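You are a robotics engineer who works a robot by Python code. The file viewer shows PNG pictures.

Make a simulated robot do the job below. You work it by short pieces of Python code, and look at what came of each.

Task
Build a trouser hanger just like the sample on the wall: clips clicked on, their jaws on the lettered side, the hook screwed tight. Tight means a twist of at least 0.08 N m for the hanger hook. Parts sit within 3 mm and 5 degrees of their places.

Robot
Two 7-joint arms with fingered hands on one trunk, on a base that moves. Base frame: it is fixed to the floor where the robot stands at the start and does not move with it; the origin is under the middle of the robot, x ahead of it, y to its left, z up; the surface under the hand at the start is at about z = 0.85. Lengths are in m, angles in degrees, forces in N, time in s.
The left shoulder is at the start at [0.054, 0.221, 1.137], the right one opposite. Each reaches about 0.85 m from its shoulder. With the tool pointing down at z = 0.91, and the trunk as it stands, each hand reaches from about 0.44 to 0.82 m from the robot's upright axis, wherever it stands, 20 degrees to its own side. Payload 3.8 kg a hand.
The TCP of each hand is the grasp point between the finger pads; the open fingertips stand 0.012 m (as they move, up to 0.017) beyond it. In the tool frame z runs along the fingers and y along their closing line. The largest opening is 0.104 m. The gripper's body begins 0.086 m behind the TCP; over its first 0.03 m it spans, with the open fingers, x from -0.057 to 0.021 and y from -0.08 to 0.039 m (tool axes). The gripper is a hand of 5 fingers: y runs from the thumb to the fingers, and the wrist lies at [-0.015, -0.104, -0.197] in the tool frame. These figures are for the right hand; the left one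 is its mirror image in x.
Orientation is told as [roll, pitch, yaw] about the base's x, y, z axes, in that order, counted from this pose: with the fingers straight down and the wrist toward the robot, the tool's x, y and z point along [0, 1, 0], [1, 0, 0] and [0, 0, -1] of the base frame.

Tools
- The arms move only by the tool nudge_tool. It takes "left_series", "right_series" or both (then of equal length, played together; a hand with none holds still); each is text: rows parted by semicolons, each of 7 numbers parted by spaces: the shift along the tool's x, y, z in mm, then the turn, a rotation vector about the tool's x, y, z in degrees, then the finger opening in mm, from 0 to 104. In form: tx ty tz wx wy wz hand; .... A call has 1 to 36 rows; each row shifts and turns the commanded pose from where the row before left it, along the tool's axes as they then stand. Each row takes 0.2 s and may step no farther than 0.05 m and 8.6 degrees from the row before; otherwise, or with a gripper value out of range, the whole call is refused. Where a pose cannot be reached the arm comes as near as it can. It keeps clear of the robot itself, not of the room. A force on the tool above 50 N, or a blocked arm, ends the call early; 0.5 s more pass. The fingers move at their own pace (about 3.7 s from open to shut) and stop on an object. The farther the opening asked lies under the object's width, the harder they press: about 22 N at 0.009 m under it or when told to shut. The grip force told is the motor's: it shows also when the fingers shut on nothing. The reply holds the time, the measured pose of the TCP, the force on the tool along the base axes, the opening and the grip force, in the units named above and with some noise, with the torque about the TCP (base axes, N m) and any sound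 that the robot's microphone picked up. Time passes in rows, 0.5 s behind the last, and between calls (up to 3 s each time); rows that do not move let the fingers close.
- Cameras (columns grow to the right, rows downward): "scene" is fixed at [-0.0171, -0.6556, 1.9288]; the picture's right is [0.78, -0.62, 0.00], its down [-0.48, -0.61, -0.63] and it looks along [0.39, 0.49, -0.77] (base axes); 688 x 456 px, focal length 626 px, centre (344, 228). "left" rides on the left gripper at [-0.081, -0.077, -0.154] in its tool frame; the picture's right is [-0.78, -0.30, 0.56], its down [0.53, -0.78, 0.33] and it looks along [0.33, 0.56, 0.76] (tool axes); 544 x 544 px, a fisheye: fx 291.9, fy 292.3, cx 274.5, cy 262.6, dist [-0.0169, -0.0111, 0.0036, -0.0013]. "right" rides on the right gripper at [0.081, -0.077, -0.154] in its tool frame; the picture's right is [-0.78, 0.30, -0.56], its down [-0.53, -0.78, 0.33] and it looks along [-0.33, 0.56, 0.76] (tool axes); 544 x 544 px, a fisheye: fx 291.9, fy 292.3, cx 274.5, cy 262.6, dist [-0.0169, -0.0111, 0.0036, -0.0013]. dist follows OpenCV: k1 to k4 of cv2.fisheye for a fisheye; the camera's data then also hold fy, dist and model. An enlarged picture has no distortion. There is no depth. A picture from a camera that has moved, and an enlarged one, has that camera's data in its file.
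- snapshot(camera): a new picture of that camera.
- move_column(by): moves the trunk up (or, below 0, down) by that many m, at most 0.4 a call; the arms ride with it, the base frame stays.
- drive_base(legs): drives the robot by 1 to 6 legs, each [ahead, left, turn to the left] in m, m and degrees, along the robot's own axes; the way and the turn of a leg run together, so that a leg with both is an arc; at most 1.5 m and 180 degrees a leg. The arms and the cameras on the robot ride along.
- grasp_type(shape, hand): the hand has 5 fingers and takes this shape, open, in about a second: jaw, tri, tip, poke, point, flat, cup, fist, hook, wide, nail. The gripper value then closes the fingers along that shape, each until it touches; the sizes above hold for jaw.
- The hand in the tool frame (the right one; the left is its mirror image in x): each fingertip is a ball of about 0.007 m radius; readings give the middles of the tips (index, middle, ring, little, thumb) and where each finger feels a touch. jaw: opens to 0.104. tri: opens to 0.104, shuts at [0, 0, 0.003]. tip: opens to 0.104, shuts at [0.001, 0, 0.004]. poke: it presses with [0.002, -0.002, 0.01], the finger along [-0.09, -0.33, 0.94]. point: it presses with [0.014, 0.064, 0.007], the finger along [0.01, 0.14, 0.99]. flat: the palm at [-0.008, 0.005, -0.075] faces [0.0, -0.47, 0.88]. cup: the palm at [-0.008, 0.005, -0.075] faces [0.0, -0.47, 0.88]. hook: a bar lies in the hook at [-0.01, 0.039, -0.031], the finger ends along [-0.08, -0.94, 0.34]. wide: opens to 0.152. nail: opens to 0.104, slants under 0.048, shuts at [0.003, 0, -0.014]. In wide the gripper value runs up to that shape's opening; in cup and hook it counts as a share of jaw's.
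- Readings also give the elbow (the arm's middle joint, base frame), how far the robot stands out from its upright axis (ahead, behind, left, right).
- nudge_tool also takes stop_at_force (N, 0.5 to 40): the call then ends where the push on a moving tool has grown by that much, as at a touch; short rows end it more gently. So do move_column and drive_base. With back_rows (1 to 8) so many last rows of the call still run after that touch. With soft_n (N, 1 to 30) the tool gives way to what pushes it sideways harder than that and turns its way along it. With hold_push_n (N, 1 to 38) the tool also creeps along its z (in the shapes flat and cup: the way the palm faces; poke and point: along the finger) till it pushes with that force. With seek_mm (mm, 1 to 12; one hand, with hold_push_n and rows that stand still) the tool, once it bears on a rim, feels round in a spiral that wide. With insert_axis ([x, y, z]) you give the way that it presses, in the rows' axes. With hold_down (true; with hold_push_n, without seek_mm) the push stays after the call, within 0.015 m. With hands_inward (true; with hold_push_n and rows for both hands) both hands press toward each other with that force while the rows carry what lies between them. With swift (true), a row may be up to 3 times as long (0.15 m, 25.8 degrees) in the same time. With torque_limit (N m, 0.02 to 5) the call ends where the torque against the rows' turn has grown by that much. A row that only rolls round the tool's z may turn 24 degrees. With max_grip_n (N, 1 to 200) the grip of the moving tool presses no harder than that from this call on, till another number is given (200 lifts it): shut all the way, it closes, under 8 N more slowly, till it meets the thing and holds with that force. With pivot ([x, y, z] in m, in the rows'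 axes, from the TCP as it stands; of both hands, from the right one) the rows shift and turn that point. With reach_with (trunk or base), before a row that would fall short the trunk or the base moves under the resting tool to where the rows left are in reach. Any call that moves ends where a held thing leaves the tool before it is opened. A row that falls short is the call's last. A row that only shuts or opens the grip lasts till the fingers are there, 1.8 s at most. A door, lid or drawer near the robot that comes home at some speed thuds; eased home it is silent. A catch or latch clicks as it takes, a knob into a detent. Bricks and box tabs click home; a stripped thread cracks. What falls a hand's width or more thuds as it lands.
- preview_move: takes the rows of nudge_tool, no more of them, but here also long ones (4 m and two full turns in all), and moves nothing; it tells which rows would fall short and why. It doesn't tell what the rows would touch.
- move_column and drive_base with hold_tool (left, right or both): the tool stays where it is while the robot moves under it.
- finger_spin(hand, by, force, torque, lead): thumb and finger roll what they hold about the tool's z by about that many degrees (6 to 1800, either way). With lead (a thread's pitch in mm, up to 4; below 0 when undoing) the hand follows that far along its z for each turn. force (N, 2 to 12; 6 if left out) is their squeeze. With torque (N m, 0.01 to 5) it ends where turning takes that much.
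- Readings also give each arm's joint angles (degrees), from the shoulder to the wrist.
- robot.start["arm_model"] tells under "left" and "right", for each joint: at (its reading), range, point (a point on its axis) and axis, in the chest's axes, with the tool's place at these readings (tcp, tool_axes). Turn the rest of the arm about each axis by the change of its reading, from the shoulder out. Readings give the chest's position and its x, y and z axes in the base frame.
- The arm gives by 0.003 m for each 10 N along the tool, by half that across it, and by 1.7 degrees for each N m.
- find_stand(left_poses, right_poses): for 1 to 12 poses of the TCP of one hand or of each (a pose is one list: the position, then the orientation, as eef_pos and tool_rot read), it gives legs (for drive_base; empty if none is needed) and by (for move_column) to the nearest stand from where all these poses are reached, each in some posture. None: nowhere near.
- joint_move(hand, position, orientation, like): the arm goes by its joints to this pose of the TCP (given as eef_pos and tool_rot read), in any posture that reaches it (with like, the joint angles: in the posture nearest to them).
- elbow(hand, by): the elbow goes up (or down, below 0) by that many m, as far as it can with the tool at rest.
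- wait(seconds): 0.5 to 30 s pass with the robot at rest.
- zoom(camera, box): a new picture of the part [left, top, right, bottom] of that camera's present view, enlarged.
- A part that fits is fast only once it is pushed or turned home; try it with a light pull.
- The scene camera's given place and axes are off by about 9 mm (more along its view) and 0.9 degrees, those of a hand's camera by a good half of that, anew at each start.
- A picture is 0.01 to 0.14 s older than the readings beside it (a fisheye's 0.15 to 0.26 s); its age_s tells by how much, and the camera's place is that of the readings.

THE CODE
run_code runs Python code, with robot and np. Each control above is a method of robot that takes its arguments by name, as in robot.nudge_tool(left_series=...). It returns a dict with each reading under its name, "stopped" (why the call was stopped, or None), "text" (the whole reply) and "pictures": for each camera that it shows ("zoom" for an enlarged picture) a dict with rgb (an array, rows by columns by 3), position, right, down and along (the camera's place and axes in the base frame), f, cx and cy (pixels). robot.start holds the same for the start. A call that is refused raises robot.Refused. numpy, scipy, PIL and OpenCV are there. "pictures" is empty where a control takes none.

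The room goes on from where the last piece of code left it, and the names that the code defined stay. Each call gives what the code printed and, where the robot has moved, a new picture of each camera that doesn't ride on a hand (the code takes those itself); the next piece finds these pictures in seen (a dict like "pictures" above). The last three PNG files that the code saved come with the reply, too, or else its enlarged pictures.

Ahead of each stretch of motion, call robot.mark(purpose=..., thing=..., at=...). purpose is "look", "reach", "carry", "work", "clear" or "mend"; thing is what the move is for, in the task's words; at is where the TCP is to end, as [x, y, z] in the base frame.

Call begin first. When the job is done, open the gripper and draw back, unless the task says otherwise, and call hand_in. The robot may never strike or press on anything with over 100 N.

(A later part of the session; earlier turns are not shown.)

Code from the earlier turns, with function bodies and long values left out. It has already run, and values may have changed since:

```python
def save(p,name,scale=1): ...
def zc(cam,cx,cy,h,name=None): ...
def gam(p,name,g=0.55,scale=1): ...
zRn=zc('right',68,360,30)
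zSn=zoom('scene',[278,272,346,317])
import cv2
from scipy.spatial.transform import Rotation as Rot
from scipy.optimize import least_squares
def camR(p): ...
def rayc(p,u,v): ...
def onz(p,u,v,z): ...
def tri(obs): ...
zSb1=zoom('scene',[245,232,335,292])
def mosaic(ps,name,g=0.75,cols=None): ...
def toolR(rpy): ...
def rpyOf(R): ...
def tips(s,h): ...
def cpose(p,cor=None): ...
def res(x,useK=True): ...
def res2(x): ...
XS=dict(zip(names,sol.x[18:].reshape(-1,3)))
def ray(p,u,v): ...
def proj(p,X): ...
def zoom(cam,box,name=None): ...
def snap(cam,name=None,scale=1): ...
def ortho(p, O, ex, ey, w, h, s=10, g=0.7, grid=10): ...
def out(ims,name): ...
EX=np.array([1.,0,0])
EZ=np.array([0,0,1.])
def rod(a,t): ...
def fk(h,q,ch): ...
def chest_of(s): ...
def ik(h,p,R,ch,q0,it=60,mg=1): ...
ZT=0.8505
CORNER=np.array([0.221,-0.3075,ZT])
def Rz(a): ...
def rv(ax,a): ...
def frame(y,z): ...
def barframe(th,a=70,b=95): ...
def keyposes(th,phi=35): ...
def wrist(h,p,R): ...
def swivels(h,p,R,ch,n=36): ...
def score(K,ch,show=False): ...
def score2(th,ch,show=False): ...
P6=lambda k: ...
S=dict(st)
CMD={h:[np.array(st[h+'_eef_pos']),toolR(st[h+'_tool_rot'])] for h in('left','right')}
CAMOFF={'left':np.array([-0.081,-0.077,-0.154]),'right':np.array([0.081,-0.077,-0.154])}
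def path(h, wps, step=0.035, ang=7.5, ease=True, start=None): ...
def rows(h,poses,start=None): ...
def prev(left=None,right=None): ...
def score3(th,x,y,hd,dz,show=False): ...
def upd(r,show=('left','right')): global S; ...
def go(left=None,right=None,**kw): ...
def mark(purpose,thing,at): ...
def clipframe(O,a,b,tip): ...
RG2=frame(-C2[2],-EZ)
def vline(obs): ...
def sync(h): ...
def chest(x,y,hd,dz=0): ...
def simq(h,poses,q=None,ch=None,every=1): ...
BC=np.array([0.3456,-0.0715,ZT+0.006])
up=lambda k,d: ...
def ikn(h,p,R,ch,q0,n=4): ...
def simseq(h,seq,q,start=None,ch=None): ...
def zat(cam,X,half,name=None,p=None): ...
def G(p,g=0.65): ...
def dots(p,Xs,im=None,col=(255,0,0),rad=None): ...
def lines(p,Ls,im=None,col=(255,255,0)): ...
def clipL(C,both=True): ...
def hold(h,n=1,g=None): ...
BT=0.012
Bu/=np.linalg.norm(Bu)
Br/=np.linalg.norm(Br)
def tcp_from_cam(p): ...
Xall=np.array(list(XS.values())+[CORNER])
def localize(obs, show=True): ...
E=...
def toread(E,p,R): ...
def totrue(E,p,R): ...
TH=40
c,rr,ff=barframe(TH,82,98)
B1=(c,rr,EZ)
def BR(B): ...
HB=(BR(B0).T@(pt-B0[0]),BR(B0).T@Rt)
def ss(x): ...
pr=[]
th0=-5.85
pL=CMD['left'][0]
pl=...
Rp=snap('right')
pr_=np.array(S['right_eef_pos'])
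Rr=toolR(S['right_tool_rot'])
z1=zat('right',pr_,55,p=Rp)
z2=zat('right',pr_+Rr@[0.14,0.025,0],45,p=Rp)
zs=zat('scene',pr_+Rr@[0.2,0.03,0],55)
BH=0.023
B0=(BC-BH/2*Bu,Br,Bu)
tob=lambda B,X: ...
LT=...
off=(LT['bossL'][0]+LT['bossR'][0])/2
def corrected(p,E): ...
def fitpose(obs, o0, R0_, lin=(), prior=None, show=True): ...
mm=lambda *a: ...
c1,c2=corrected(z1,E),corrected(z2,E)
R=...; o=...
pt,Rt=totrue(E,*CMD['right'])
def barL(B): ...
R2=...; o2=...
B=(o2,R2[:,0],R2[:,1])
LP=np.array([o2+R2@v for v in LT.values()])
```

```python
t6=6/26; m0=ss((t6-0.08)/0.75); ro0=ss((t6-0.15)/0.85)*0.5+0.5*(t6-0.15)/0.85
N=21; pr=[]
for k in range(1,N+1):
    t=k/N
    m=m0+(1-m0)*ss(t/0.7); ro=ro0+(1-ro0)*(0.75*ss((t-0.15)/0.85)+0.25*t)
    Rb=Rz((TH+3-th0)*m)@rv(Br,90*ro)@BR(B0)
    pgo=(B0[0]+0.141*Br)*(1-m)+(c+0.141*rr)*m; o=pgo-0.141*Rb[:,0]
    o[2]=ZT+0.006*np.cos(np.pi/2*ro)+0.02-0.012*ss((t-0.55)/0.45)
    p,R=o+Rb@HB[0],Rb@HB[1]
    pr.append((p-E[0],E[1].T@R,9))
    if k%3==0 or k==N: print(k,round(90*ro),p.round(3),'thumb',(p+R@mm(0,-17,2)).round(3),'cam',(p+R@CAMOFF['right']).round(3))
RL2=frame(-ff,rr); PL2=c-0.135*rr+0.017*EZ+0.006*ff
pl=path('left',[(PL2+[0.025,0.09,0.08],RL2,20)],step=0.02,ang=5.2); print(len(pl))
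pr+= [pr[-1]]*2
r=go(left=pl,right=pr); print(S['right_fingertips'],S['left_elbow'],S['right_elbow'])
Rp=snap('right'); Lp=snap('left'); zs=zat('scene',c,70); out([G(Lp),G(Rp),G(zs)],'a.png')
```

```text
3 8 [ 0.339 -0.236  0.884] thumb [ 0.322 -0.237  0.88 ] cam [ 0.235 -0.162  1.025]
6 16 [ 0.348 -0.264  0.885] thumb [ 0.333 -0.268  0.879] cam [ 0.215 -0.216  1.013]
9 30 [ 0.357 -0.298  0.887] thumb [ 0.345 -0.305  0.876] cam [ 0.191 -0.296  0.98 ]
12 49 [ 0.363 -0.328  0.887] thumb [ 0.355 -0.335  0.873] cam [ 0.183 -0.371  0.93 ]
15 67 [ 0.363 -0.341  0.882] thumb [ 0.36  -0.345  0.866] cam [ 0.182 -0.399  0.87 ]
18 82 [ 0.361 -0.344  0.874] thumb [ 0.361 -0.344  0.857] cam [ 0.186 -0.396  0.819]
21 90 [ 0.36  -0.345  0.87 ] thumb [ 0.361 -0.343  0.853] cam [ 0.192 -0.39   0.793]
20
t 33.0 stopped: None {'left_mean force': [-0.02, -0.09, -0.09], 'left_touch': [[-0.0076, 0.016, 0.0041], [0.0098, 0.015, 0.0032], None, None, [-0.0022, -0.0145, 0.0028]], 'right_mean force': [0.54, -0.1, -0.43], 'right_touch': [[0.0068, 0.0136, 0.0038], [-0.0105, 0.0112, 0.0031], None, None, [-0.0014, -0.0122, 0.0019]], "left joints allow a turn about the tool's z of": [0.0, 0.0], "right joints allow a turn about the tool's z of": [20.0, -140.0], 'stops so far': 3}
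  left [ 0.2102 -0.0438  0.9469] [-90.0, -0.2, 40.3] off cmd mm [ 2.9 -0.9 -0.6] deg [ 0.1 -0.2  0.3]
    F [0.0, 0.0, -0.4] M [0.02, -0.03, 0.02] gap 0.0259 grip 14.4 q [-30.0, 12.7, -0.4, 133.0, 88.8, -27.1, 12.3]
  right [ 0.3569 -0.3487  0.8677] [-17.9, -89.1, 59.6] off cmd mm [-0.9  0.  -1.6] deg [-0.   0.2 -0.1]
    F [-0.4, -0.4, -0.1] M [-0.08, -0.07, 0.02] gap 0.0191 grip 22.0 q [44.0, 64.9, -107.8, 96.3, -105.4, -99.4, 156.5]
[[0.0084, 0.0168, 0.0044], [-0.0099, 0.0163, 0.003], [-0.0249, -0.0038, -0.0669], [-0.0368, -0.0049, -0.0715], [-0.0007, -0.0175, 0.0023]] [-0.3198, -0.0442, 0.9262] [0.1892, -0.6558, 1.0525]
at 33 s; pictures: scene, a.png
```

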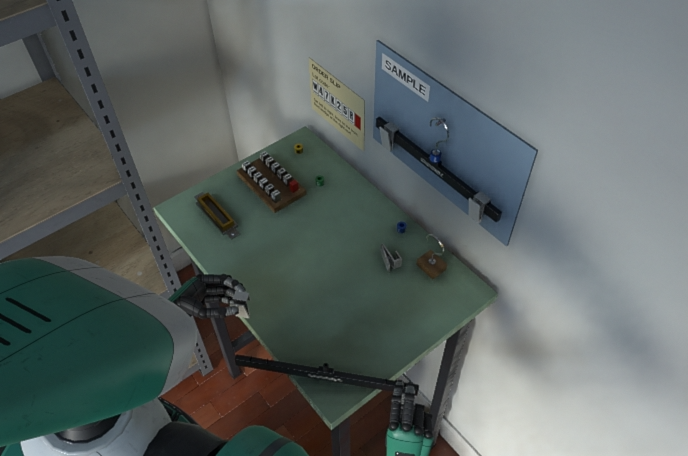

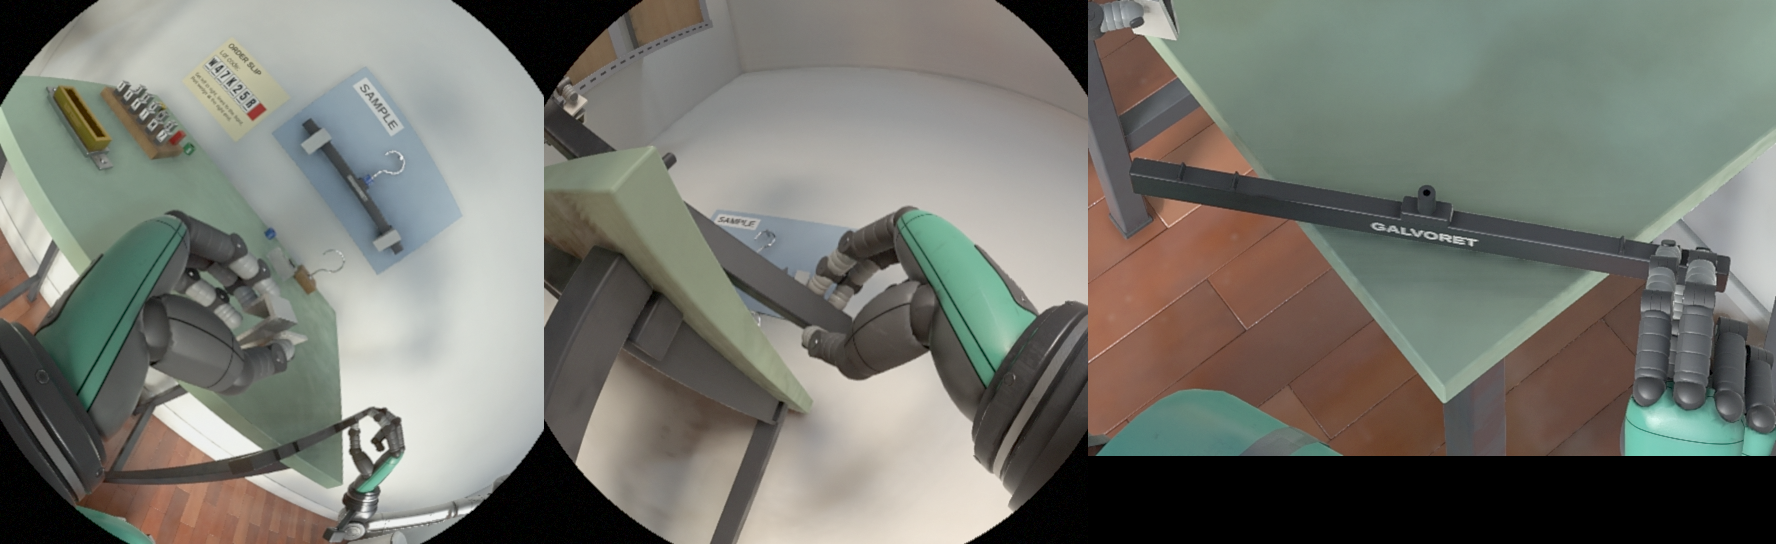

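```python
sL=zat('scene',c-0.14*rr+0.03*EZ,20); sM=zat('scene',c+0.035*EZ,20); sR=zat('scene',c+0.13*rr+0.02*EZ,20)
out([G(p,.5) for p in(sL,sM,sR)],'a.png')
lL=zat('left',c-0.14*rr+0.03*EZ,65,p=Lp); lM=zat('left',c+0.03*EZ,45,p=Lp); lR=zat('left',c+0.13*rr+0.02*EZ,30,p=Lp)
out([G(p,.5) for p in(lL,lM,lR)],'b.png')
l1=zat('left',XS['blue']+[-0.03,-0.05,0],45,p=Lp); l2=zat('left',XS['green']+[0.01,0.06,0],45,p=Lp); l3=zat('left',CORNER,25,p=Lp)
out([dots(p,Xall) for p in(l1,l2,l3)],'c.png')
```

```text
at 33 s; pictures: b.png, c.png
```

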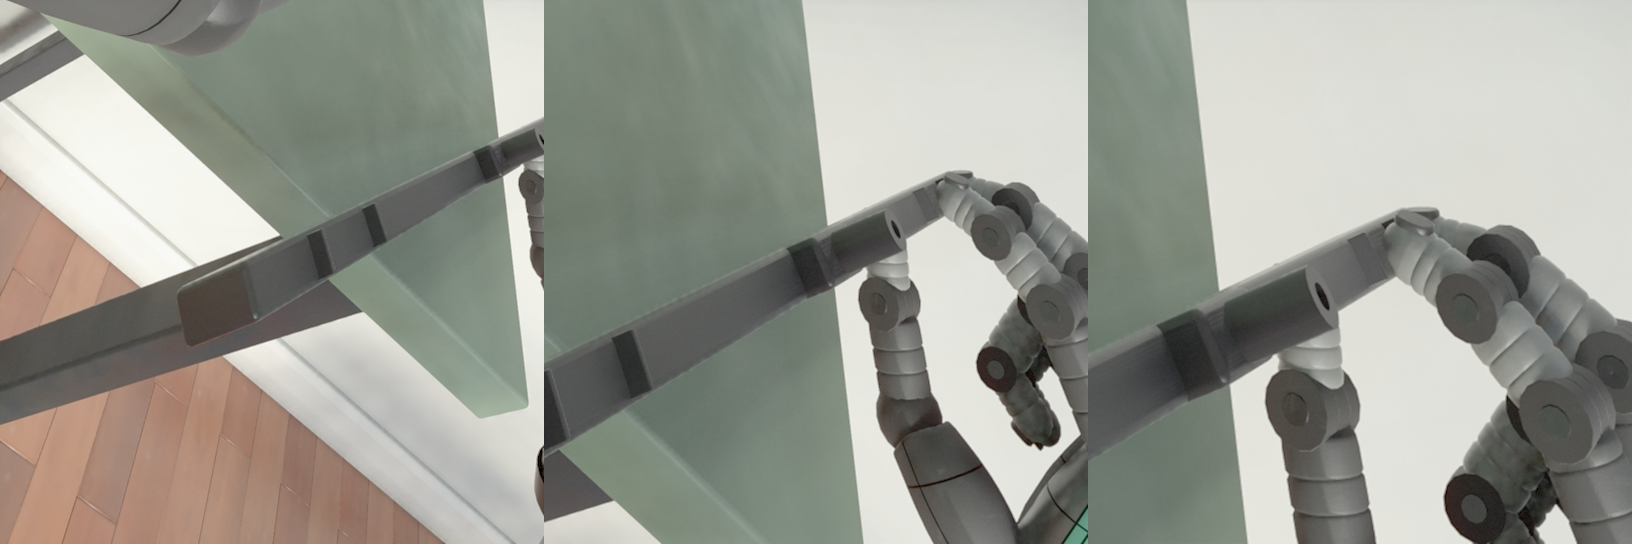

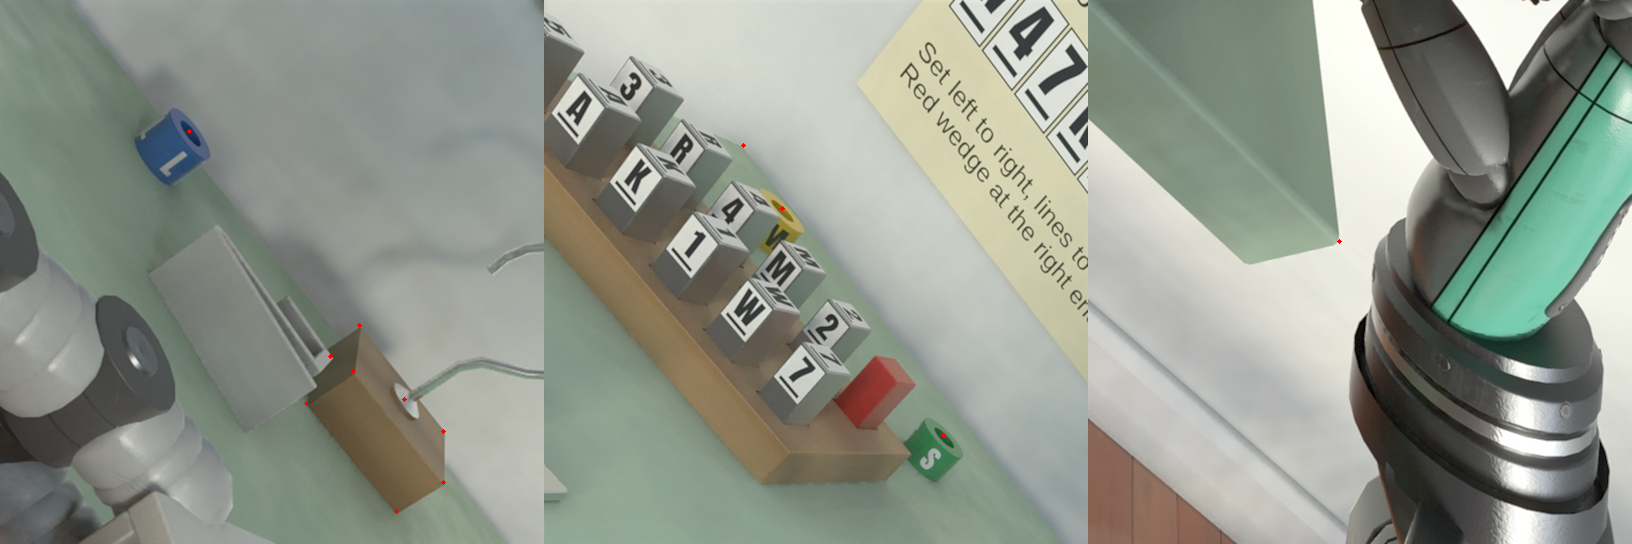

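```python
NP=[0]
def show(*ims):
    NP[0]+=1; out(list(ims),'p%03d.png'%NP[0])
show(*[G(p,.5) for p in(sL,sM)]); 
lC=zat('left',np.array(S['left_eef_pos'])+0.005*rr-0.005*EZ,55,p=Lp); sC=zat('scene',np.array(S['left_eef_pos']),20)
show(G(sR,.5),G(sC,.7)); show(cv2.resize(G(lC,.7),None,fx=2,fy=2,interpolation=cv2.INTER_CUBIC))
```

```text
at 33 s; pictures: p001.png, p002.png, p003.png
```

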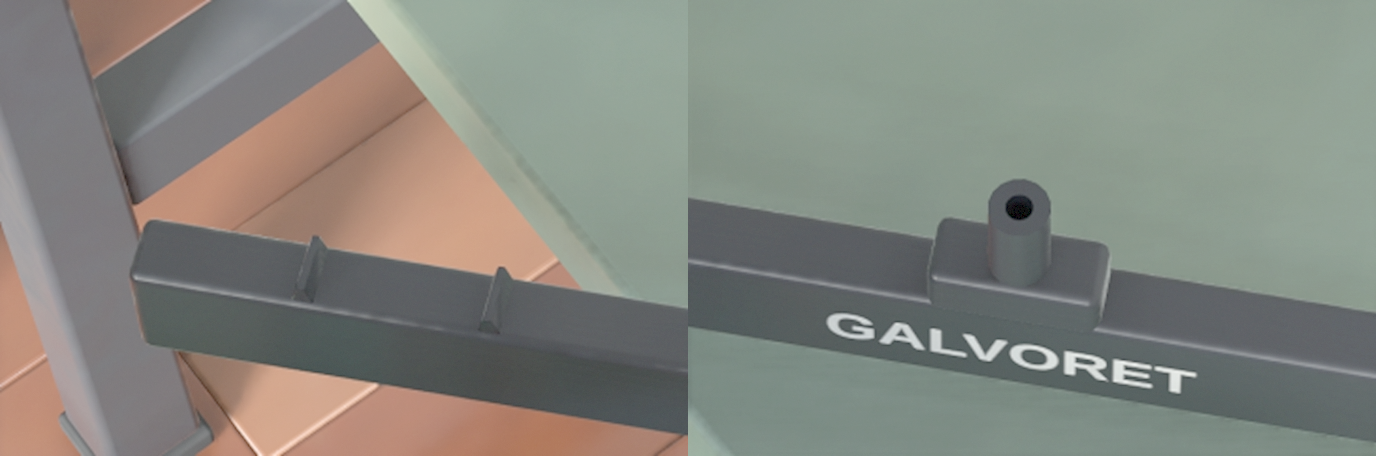

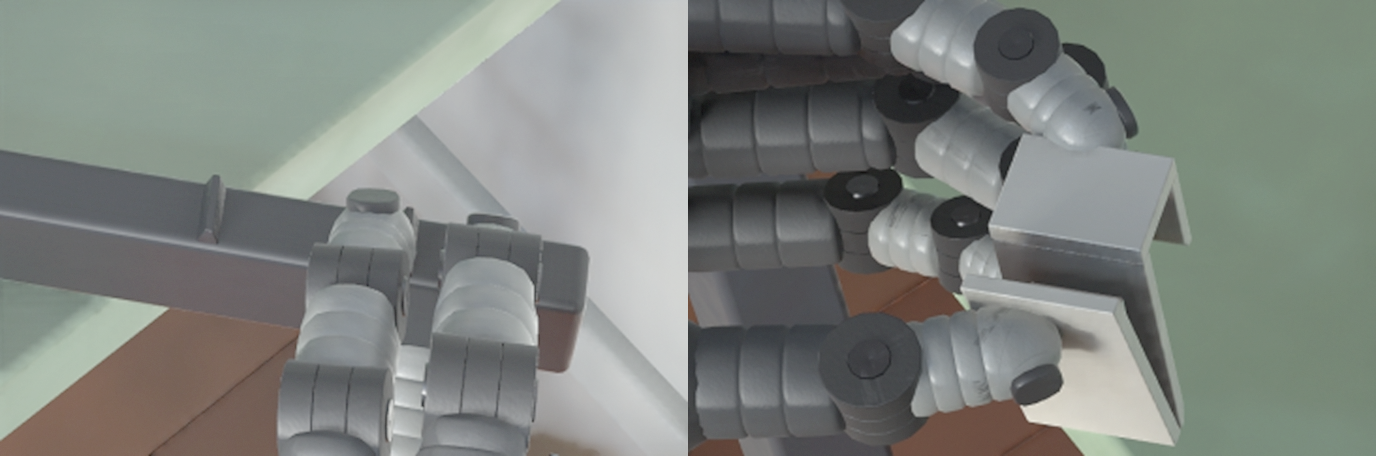

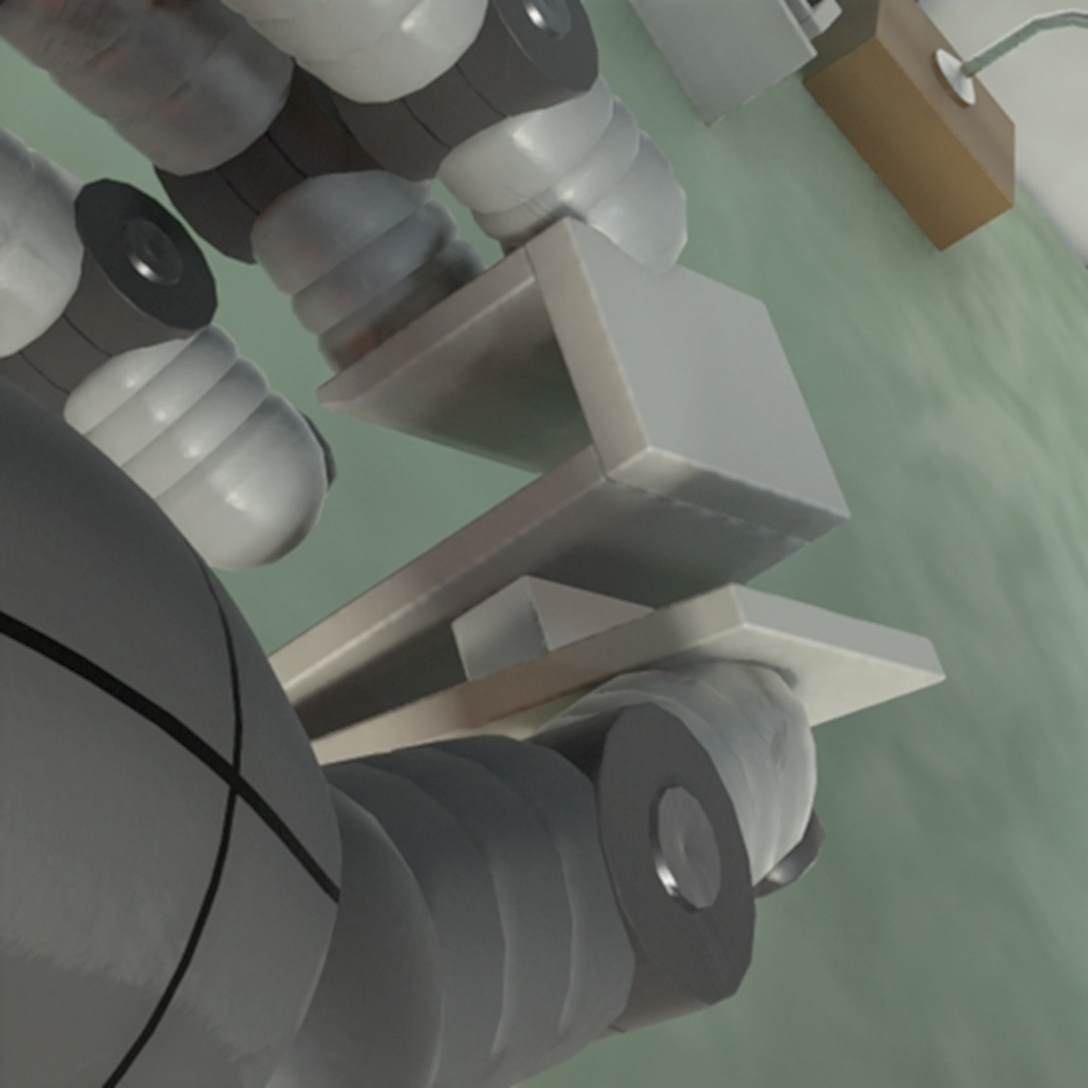

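```python
RB1=BR(B1)
ob,Rb=fitpose([(sM,331,207,mm(0,47,0)),(lR,234,297,mm(0,47,0)),(sL,146,219,mm(-169.2,22.7,-5.7)),(sL,129,274,mm(-169.2,22.7,5.7)),(sL,142,343,mm(-169.2,.3,5.7)),
 (sL,316,236,mm(-141.2,27.2,-5)),(sL,301,288,mm(-141.2,27.2,5)),(sL,502,267,mm(-110.2,27.2,-5)),(sL,487,319,mm(-110.2,27.2,5)),(sR,216,175,mm(110.2,27.2,-5)),(sR,208,228,mm(110.2,27.2,5)),
 (sR,588,248,mm(169.2,22.7,-5.7)),(sR,568,373,mm(169.2,.3,5.7)),(lL,176,288,mm(-169.2,.3,-5.7)),(lL,190,347,mm(-169.2,.3,5.7)),(lL,245,263,mm(-169.2,22.7,-5.7)),(lL,260,321,mm(-169.2,22.7,5.7))],c,RB1)
def rel(o,R,o0=None,R0_=None):
    o0=c if o0 is None else o0; R0_=RB1 if R0_ is None else R0_
    print('  rel (r,u,f) mm',(R0_.T@(o-o0)*1000).round(1),'deg',np.degrees(Rot.from_matrix(R0_.T@R).as_rotvec()).round(2))
rel(ob,Rb)
CK=dict(a=mm(0,0,-9.1),b=mm(0,0,9.1),c=mm(26,0,-9.1),d=mm(26,0,9.1),e=mm(0,1.9,19.9),f=mm(0,1.4,22.6),g=mm(26,1.4,22.6),h=mm(26,1.9,19.9),i=mm(0,-23.7,-9.1),j=mm(26,-54.1,12.2),k=mm(26,-23.7,-9.1),l=mm(0,-54.1,12.2))
def cobs(p,d,s=1,dx=0): return [(p,(u-dx+0.5)/s-0.5,(v+0.5)/s-0.5,CK[k]) for k,(u,v) in d.items()]
oL=cobs(lC,dict(a=(569,216),b=(651,447),c=(764,302),d=(851,516),e=(731,583),f=(744,623),g=(946,678),h=(930,638),i=(317,390)),2)
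oS=cobs(sC,dict(a=(1023,134),c=(1175,158),b=(989,227),d=(1141,252),f=(962,289),g=(1115,314),j=(1176,446),k=(1192,241)),1,688)
tl_,Rl_=tcp_from_cam(Lp); print(tl_,CMD['left'][0])
for ob_ in (oL,oS,oL+oS):
    oc,Rc=fitpose(ob_,tl_,RB1); rel(oc,Rc); print('  in tool',Rl_.T@(oc-tl_)*1000)
tr_,Rr_=tcp_from_cam(Rp); print('right tcp in bar',Rb.T@(tr_-ob)*1000,Rb.T@(CMD['right'][0]-ob)*1000)
show(dots(sR,tips(S,'right'),lines(sR,barL((ob,Rb[:,0],Rb[:,1]))),rad=.007),lines(lL,barL((ob,Rb[:,0],Rb[:,1]))))
```

```text
res [0.4 0.1 0.6 0.6 0.4 0.7 0.8 0.7 0.7 1.  1.2 0.4 0.4 0.5 0.3 0.6 0.4] []
  rel (r,u,f) mm [-2.1 11.6  9.3] deg [-2.13  1.58 -1.84]
[ 0.2102 -0.0437  0.9477] [ 0.2073 -0.0429  0.9475]
res [0.1 0.2 0.1 0.2 0.2 0.2 0.4 0.1 0.1] []
  rel (r,u,f) mm [-190.3  105.6  -76.9] deg [-1.41  0.41 -0.23]
  in tool [-8.3871  4.2526 -4.8541]
res [0.1 0.3 0.3 0.2 0.1 0.2 0.1 0.1] []
  rel (r,u,f) mm [-191.   105.4  -77. ] deg [-1.34 -0.14  0.08]
  in tool [-8.1764  4.3781 -5.5482]
res [0.2 0.1 0.2 0.3 0.1 0.2 0.3 0.2 0.2 0.2 0.3 0.3 0.3 0.  0.3 0.1 0.1] []
  rel (r,u,f) mm [-190.8  105.9  -76.7] deg [-1.43  0.13 -0.05]
  in tool [-8.6408  4.0528 -5.4097]
right tcp in bar [145.0256  11.1619   6.4084] [144.8296  11.7027   5.3263]
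at 33 s; pictures: p004.png
```

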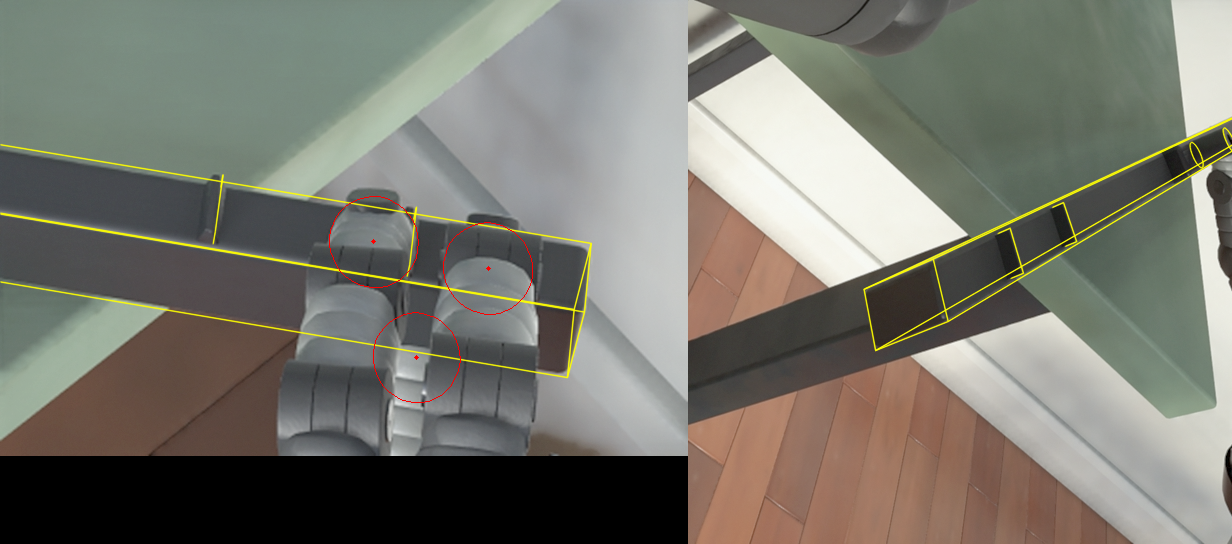

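```python
def moved(h,o,R,o1,R1):
    D=R1@R.T; return o1+D@(CMD[h][0]-o),D@CMD[h][1]
pR,RR=moved('right',ob,Rb,c-0.0005*EZ,RB1); RR=rv(ff,3.0)@RR
def clipT(s,h,df=0,B=None):
    o,R=B or (c,RB1); return o+R@mm(s-13,27+h,df),R
pA,RA=moved('left',oc,Rc,*clipT(-125,60,0.7))
mark('carry','left clip',pA-0.06*EZ)
pl=path('left',[(pA-0.02*rr+0.014*EZ-0.008*ff,RA,20),(pA,RA,24.5)],step=0.012); pl+=[pl[-1]]*3
pr=path('right',[(pR,RR,9)],step=0.0012,ang=0.8)
prev(left=pl+[(pA-0.06*EZ,RA,24.5)])
r=go(left=pl,right=pr); print(S['left_fingertips'])
Lp=snap('left'); sL=zat('scene',c-0.135*rr+0.05*EZ,25); sM=zat('scene',c+0.025*EZ,20); sR=zat('scene',c+0.13*rr+0.015*EZ,20)
lC=zat('left',np.array(S['left_eef_pos'])+0.005*rr-0.005*EZ,55,p=Lp); lM=zat('left',c+0.03*EZ,45,p=Lp)
show(G(sL,.5),G(sM,.5)); show(G(sR,.5),G(lM,.5),G(Lp)); up2=lambda im:cv2.resize(im,None,fx=2,fy=2,interpolation=cv2.INTER_CUBIC); show(up2(G(lC,.6)))
```

```text
every row is in reach
left fingertips at the last pose, as now bent (base frame): [[0.202, -0.125, 0.873], [0.202, -0.125, 0.856], [0.196, -0.125, 0.84], [0.191, -0.113, 0.825], [0.17, -0.15, 0.867]]
t 36.1 stopped: None {'left_mean force': [0.29, 0.04, 0.08], 'left_touch': [[-0.0065, 0.0151, 0.0033], [0.0107, 0.0144, 0.004], None, None, [-0.0014, -0.0162, 0.0033]], 'right_mean force': [-0.07, -0.06, 1.4], 'right_touch': [[0.0089, 0.0125, 0.0036], [-0.009, 0.0104, 0.0027], None, None, [0.0006, -0.0115, 0.0019]], "left joints allow a turn about the tool's z of": [0.0, 0.0], "right joints allow a turn about the tool's z of": [30.0, -130.0], 'stops so far': 3}
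  left [ 0.1847 -0.1344  0.9286] [-90.0, -1.6, 40.0] off cmd mm [ 2.5 -1.5  0.1] deg [ 0.1 -0.1  0.1]
    F [0.0, -0.5, 0.0] M [0.0, -0.01, 0.0] gap 0.0253 grip 2.4 q [-38.6, 12.5, -15.3, 134.4, 98.2, -16.4, -11.9]
  right [ 0.3628 -0.3484  0.8615] [-103.7, -84.5, 143.7] off cmd mm [ 0.1 -1.6 -0.2] deg [-0.1 -0.  -0.3]
    F [-0.8, 0.5, 2.6] M [-0.01, 0.02, 0.0] gap 0.0198 grip 22.0 q [43.8, 62.8, -107.3, 92.1, -106.9, -100.8, 153.0]
[[-0.0059, 0.0202, 0.0041], [0.0108, 0.0199, 0.0035], [0.0268, 0.015, -0.0006], [0.0428, 0.0171, -0.0125], [0.0, -0.0221, 0.0027]]
at 36 s; pictures: scene, p005.png, p006.png, p007.png
```

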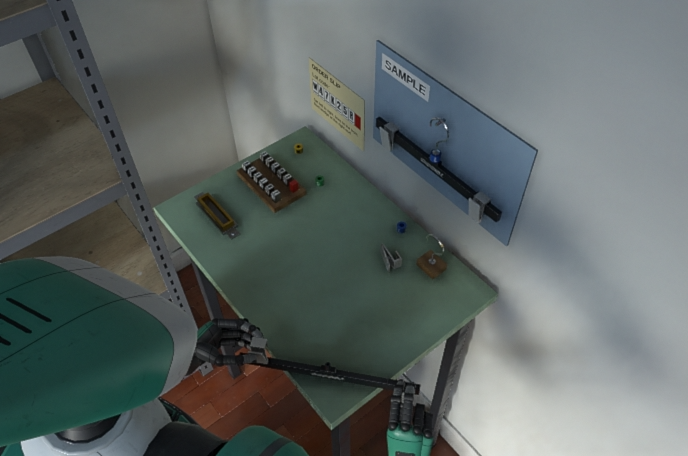

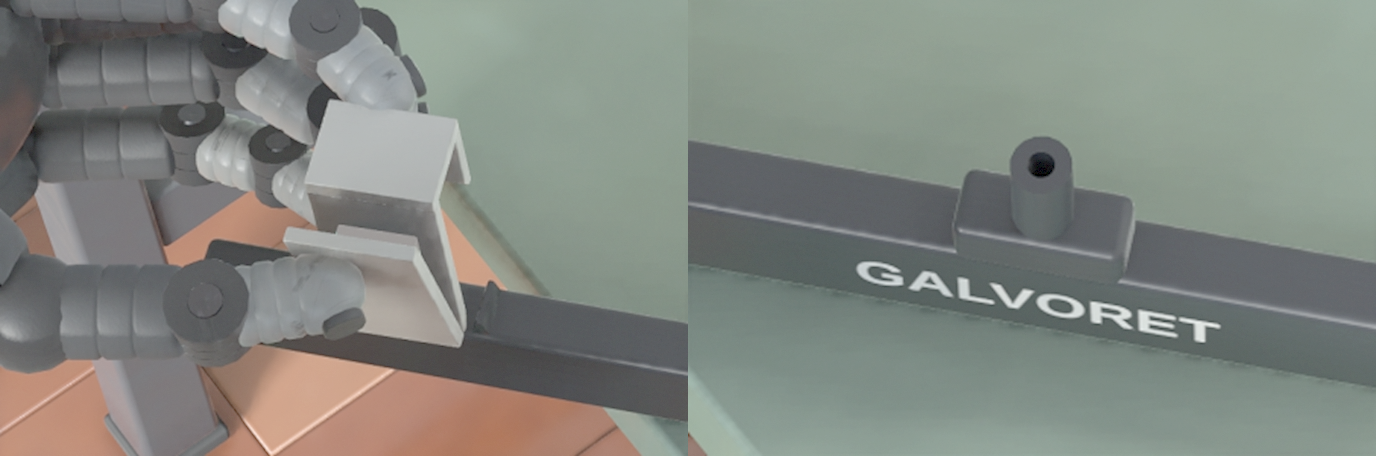

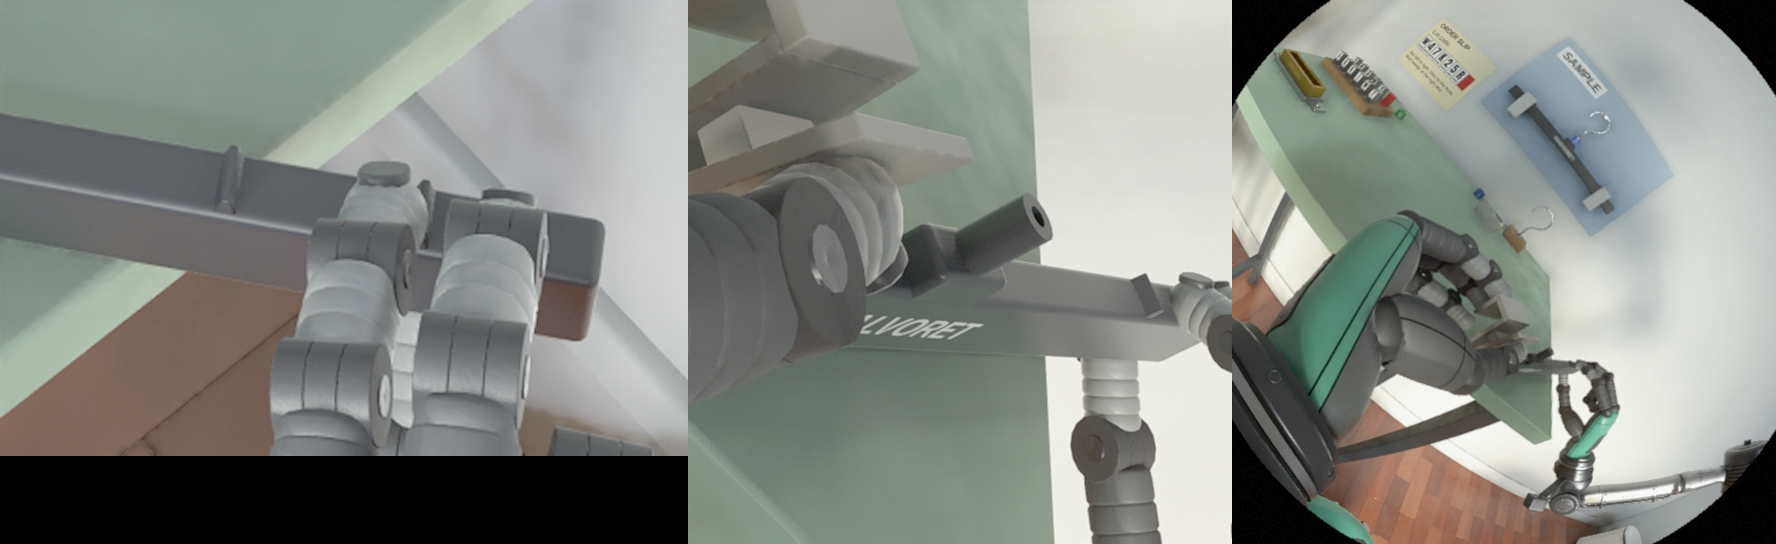

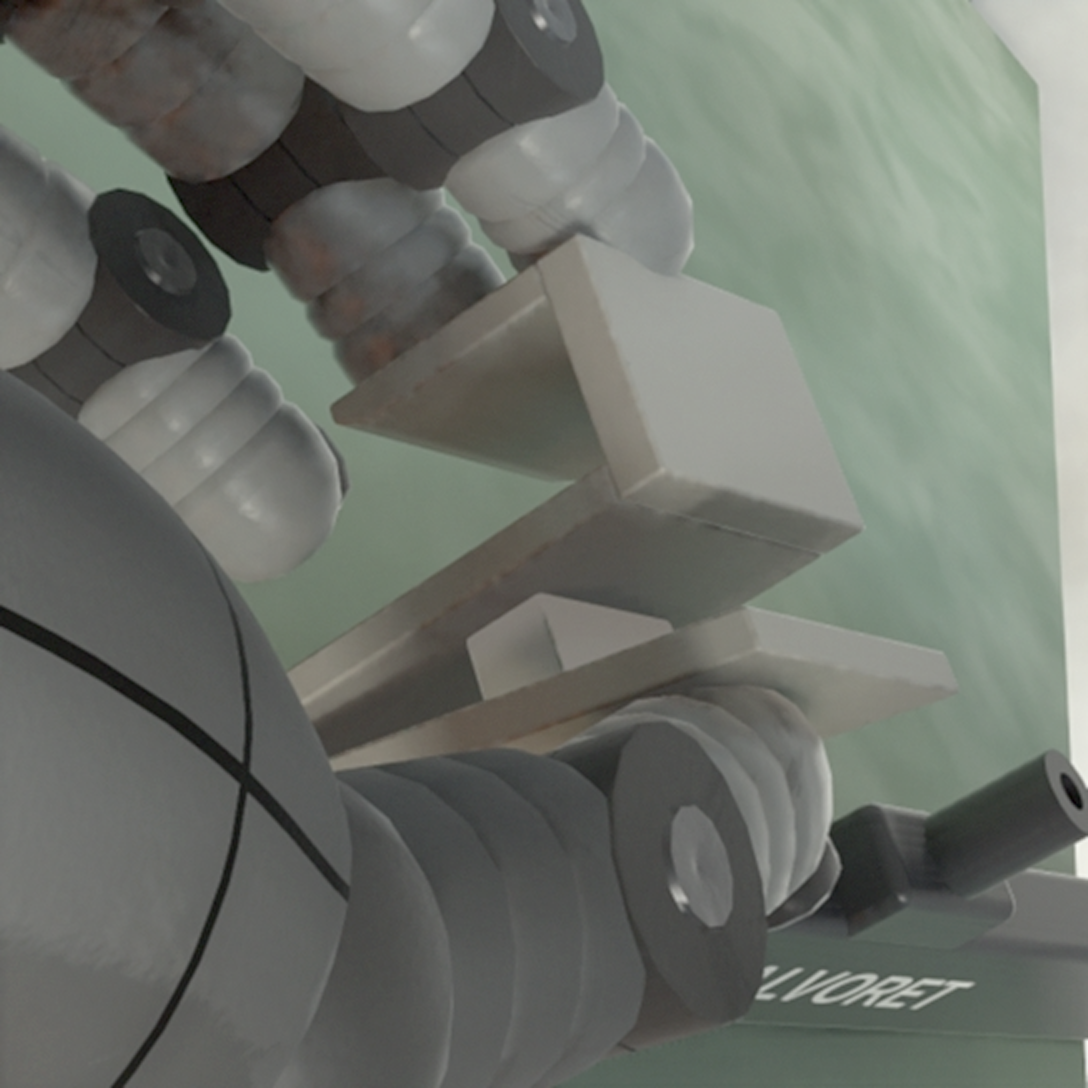

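```python
RI,RO=109.5,140.6
ob,Rb=fitpose([(sM,1041-688,164,mm(0,47,0)),(lM,1037-688,217,mm(0,47,0)),(sL,209,239,mm(-169,22.7,-5.7)),(sL,493,282,mm(-RI,27.2,-5)),
 (sR,236,145,mm(RI,27.2,-5)),(sR,227,200,mm(RI,27.2,5)),(sR,604,221,mm(169,22.7,-5.7)),(sR,585,341,mm(169,.3,5.7)),(lM,1143-688,274,mm(RI,27.2,-5)),(lM,1162-688,309,mm(RI,27.2,5)),
 (lM,984-688,325,LT['Ttr']),(sM,1221-688,325,LT['Ttr']),(lM,1162-688,361,mm(169,.3,5.7))],c,RB1)
rel(ob,Rb)
oL=cobs(lC,dict(a=(579,234),b=(662,469),c=(780,314),d=(866,527),e=(746,605),f=(760,647),g=(960,689),h=(945,650),i=(331,409)),2)
oS=cobs(sL,dict(a=(330,100),c=(457,120),b=(303,180),d=(432,200),f=(283,240),g=(413,260),j=(461,348),k=(470,181)))
tl_,Rl_=tcp_from_cam(Lp); print(tl_,CMD['left'][0])
for ob_ in (oL,oS,oL+oS):
    oc,Rc=fitpose(ob_,tl_,RB1); rel(oc,Rc,ob,Rb); print('  in tool',Rl_.T@(oc-tl_)*1000,'tip',Rb.T@(oc+Rc@mm(13,-53.7,6.4)-ob)*1000)
print(((tl_+np.array(S['left_fingertips'])@Rl_.T)-ob)@Rb*1000)
```

```text
res [0.6 0.4 0.8 0.3 0.  0.3 0.4 0.8 0.9 0.3 0.6 0.3 0.7] []
  rel (r,u,f) mm [0.6 1.9 1.3] deg [-0.36  0.51 -0.9 ]
[ 0.1863 -0.1349  0.9289] [ 0.1822 -0.1329  0.9285]
res [0.1 0.3 0.1 0.2 0.1 0.3 0.2 0.2 0.1] []
  rel (r,u,f) mm [-137.2   82.1   -0.6] deg [0.4  0.49 1.67]
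  in tool [-7.7462  3.1517 -4.3387] tip [-122.572    28.8074    5.2826]
res [0.2 0.  0.2 0.3 0.3 0.1 0.1 0.2] []
  rel (r,u,f) mm [-139.2   82.1   -1.4] deg [-0.38  0.09  1.81]
  in tool [-7.7228  3.9164 -6.3389] tip [-124.4763   28.9023    5.326 ]
res [0.6 0.6 0.5 0.5 0.5 0.4 0.3 0.4 0.5 0.6 0.5 0.8 0.8 0.5 0.6 0.1 0.1] []
  rel (r,u,f) mm [-138.8   83.1   -0.3] deg [0.23 0.3  1.66]
  in tool [-8.6925  2.8549 -5.9628] tip [-124.2429   29.7323    5.8001]
[[-128.6058   81.0162  -17.6719]
 [-128.9496   64.3086  -17.9467]
 [-132.8332   48.0895  -13.6247]
 [-144.4709   31.9916  -16.3525]
 [-130.1855   73.6497   24.3911]]
at 36 s; pictures: none, as the robot has not moved
```

```python
def goto_guard(h,poses,**kw):
    p0,R0_=CMD[h]; r=go(**{h:poses},**kw)
    if r['stopped']:
        import re
        m=re.search(r'row (\d+)',r['stopped']); pm=np.array(S[h+'_eef_pos'])-OFF[h]
        if m and "row's line" in r['stopped']:
            k=int(m.group(1))-1; a=p0 if k==0 else poses[k-1][0]; b=poses[k][0]; d=(b-a)/max(np.linalg.norm(b-a),1e-9)
            CMD[h]=[a+d*((pm-a)@d),poses[k][1]]
        else: CMD[h]=[pm,toolR(S[h+'_tool_rot'])]
        print('  cmd now',CMD[h][0])
    return r
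OFF={'left':mm(2.6,-1.2,0),'right':mm(0,-0.5,-0.5)}
RA=rv(ff,-0.8)@CMD['left'][1]; pA=CMD['left'][0]+0.0022*ff+0.0006*rr
pl=path('left',[(pA-0.002*EZ,RA,21.5),(pA-0.048*EZ,RA,21.5)],step=0.003,ease=False)
r=goto_guard('left',pl,stop_at_force=4); print(S['left_fingertips'],S['right_contact_force'])
def lookL():
    global Lp,sL,lC,rL
    Lp=snap('left'); sL=zat('scene',c-0.13*rr+0.02*EZ,22); lC=zat('left',np.array(S['left_eef_pos'])+0.005*rr-0.005*EZ,55,p=Lp); rL=zat('right',c-0.125*rr+0.01*EZ,28)
    show(G(sL,.55),G(rL,.55)); show(up2(G(lC,.6)))
lookL()
```

```text
t 40.1 stopped: None {'left_touch': [[-0.0063, 0.014, 0.0036], [0.0111, 0.014, 0.0047], [0.0269, 0.0087, -0.0002], None, [-0.001, -0.0172, 0.0031]], 'right_touch': [[0.0095, 0.0134, 0.0043], [-0.0091, 0.0118, 0.0029], None, None, [-0.0001, -0.012, 0.0023]], "left joints allow a turn about the tool's z of": [180.0, -50.0], 'stops so far': 3}
  left [ 0.182  -0.1344  0.8782] [-89.1, -1.5, 40.0] off cmd mm [ 1.1  0.4 -2.3] deg [0.2 0.  0.2]
    F [0.1, -0.6, 0.6] M [0.02, -0.04, 0.0] gap 0.0245 grip 5.8 q [-37.5, 12.1, -15.3, 125.7, 118.1, -18.7, -33.5]
[[-0.0053, 0.0195, 0.0042], [0.0108, 0.0199, 0.0035], [0.0279, 0.0148, -0.0002], [0.0419, 0.0149, -0.0119], [0.0, -0.0221, 0.0027]] [1.3, -0.6, 2.2]
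at 40 s; pictures: scene, p008.png, p009.png
```

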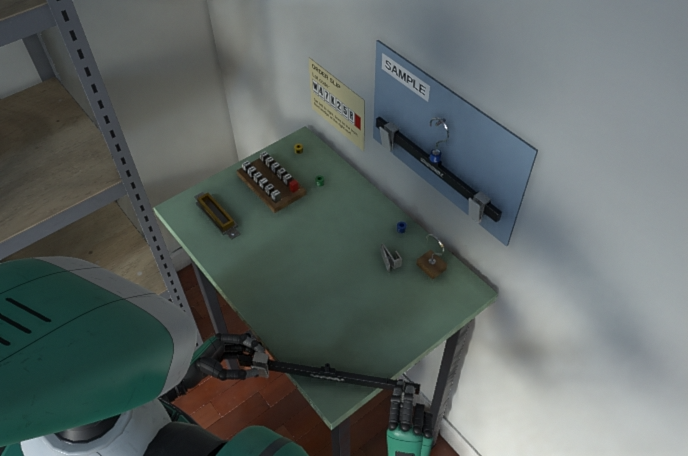

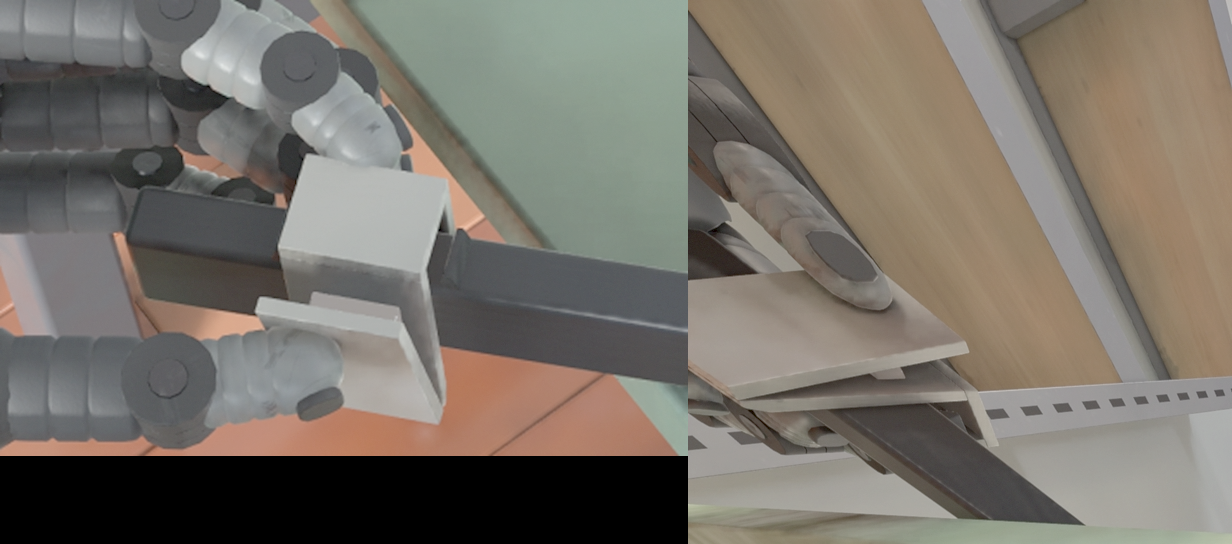

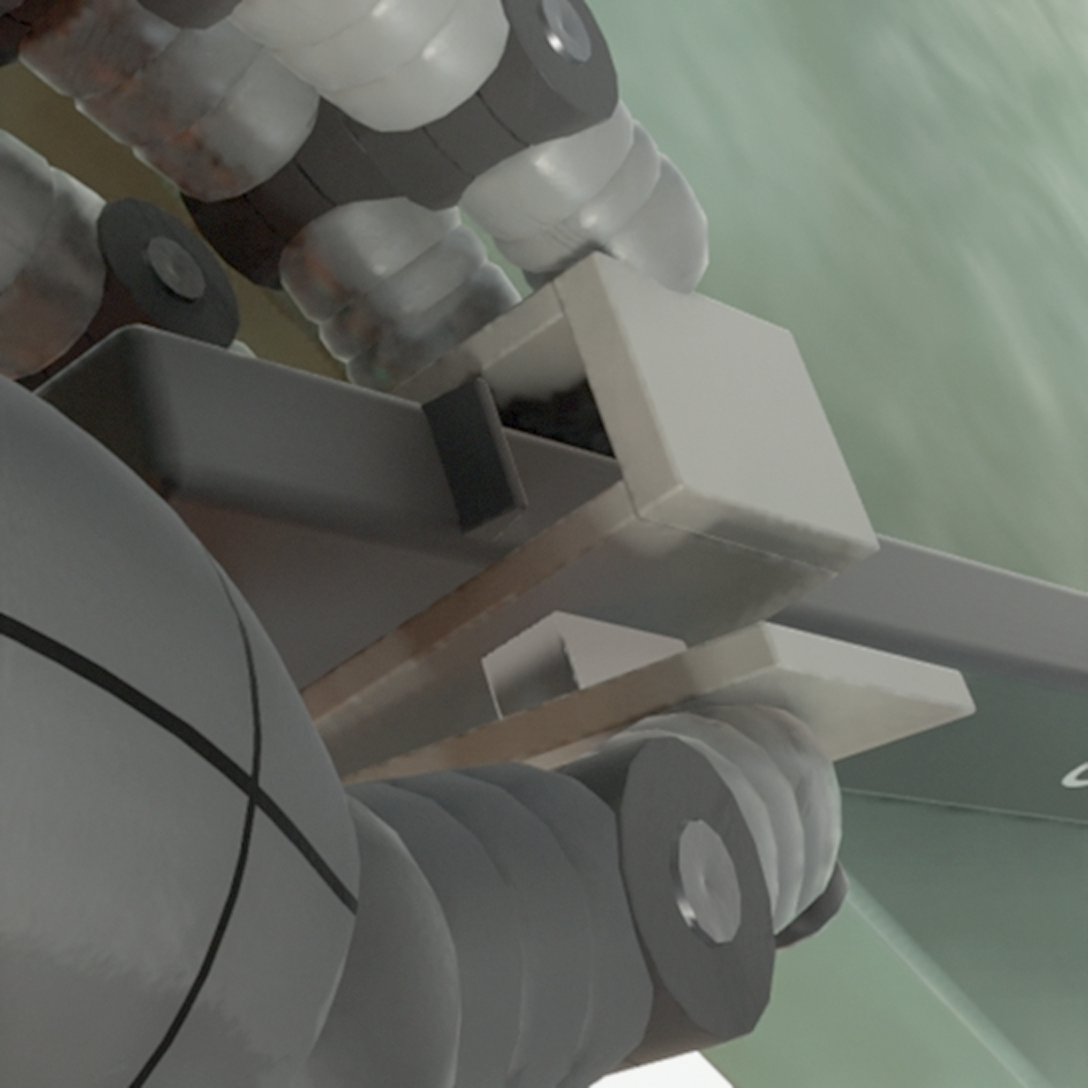

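```python
oL=cobs(lC,dict(a=(594,252),b=(680,484),c=(791,331),d=(880,546),e=(760,621),f=(774,663),g=(976,709),h=(960,670)),2)
oc,Rc=fitpose(oL,tl_,RB1); rel(oc,Rc)
def onplane(p,u,v,O,n):
    o,d=ray(p,u,v); return o+d*((O-o)@n)/(d@n)
for nm,(u,v,b) in dict(ribB=(481,376,-5),ribF=(526,503,5),endB=(135,324,-5.7),endF=(172,487,5.7)).items():
    print(nm,Rc.T@(onplane(lC,u/2,v/2,oc+Rc@mm(0,0,b),Rc[:,2])-oc)*1000)
oS=cobs(sL,dict(a=(307,155),c=(448,180),b=(277,247),d=(423,272),f=(254,312),g=(399,337),j=(438,424)))
oc2,Rc2=fitpose(oS,tl_,RB1,prior=lambda o,R:[o[2]-oc[2]]); rel(oc2,Rc2)
for nm,(u,v,b) in dict(ribB=(461,231,-5),ribF=(447,278,5),endB=(141,186,-5.7),endF=(126,236,5.7)).items():
    print(nm,Rc2.T@(onplane(sL,u,v,oc2+Rc2@mm(0,0,b),Rc2[:,2])-oc2)*1000)
```

```text
res [0.2 0.1 0.1 0.1 0.2 0.1 0.3 0.1] []
  rel (r,u,f) mm [-136.8   36.9    5.2] deg [-0.48  0.66 -0.63]
ribB [ -1.6116 -10.4708  -5.    ]
ribF [ -1.743  -10.2985   5.    ]
endB [-29.0387 -16.119   -5.7   ]
endF [-29.3688 -16.2611   5.7   ]
res [0.2 0.2 0.2 0.4 0.4 0.2 0.1] [0.]
  rel (r,u,f) mm [-137.7   36.9    4.5] deg [-0.25  0.47 -1.75]
ribB [ 28.8477 -10.2393  -5.    ]
ribF [29.0426 -8.9664  5.    ]
endB [-31.4647 -17.2472  -5.7   ]
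endF [-30.5178 -14.4528   5.7   ]
at 40 s; pictures: none, as the robot has not moved
```

```python
p0=CMD['left'][0]+0.0006*rr; RA=CMD['left'][1]
mark('work','left clip',p0-0.012*EZ)
pl=[(p0-d/1000*EZ,RA,13) for d in (1.2,2.4,3.6,4.8,6,7,8,9,10,11,12,13,14,15,16,17)]
r=goto_guard('left',pl,stop_at_force=14); print(S['left_fingertips'],S['right_contact_force'])
lookL()
```

```text
t 43.6 stopped: None {'left_touch': [[-0.0067, 0.0147, 0.0046], [0.0111, 0.0146, 0.0036], None, None, [-0.0018, -0.0146, 0.0028]], 'right_touch': [[0.0071, 0.0138, 0.0038], [-0.0085, 0.011, 0.0034], None, None, [0.0001, -0.0123, 0.0027]], "left joints allow a turn about the tool's z of": [170.0, -50.0], 'heard': 'snap', 'stops so far': 3}
  left [ 0.1816 -0.1368  0.866 ] [-89.6, -1.9, 39.9] off cmd mm [ 0.3 -1.5  2.5] deg [ 0.  -0.6  0. ]
    F [-2.5, -0.1, 11.3] M [0.02, -0.09, -0.03] gap 0.0219 grip 22.0 q [-37.0, 9.2, -14.2, 122.6, 119.0, -22.2, -35.9]
[[-0.0062, 0.0199, 0.0032], [0.0108, 0.0199, 0.0035], [0.0272, 0.0102, -0.0015], [0.0419, 0.0149, -0.0119], [-0.0025, -0.0204, 0.0023]] [1.3, -1.5, 2.1]
at 44 s; pictures: scene, p010.png, p011.png
```

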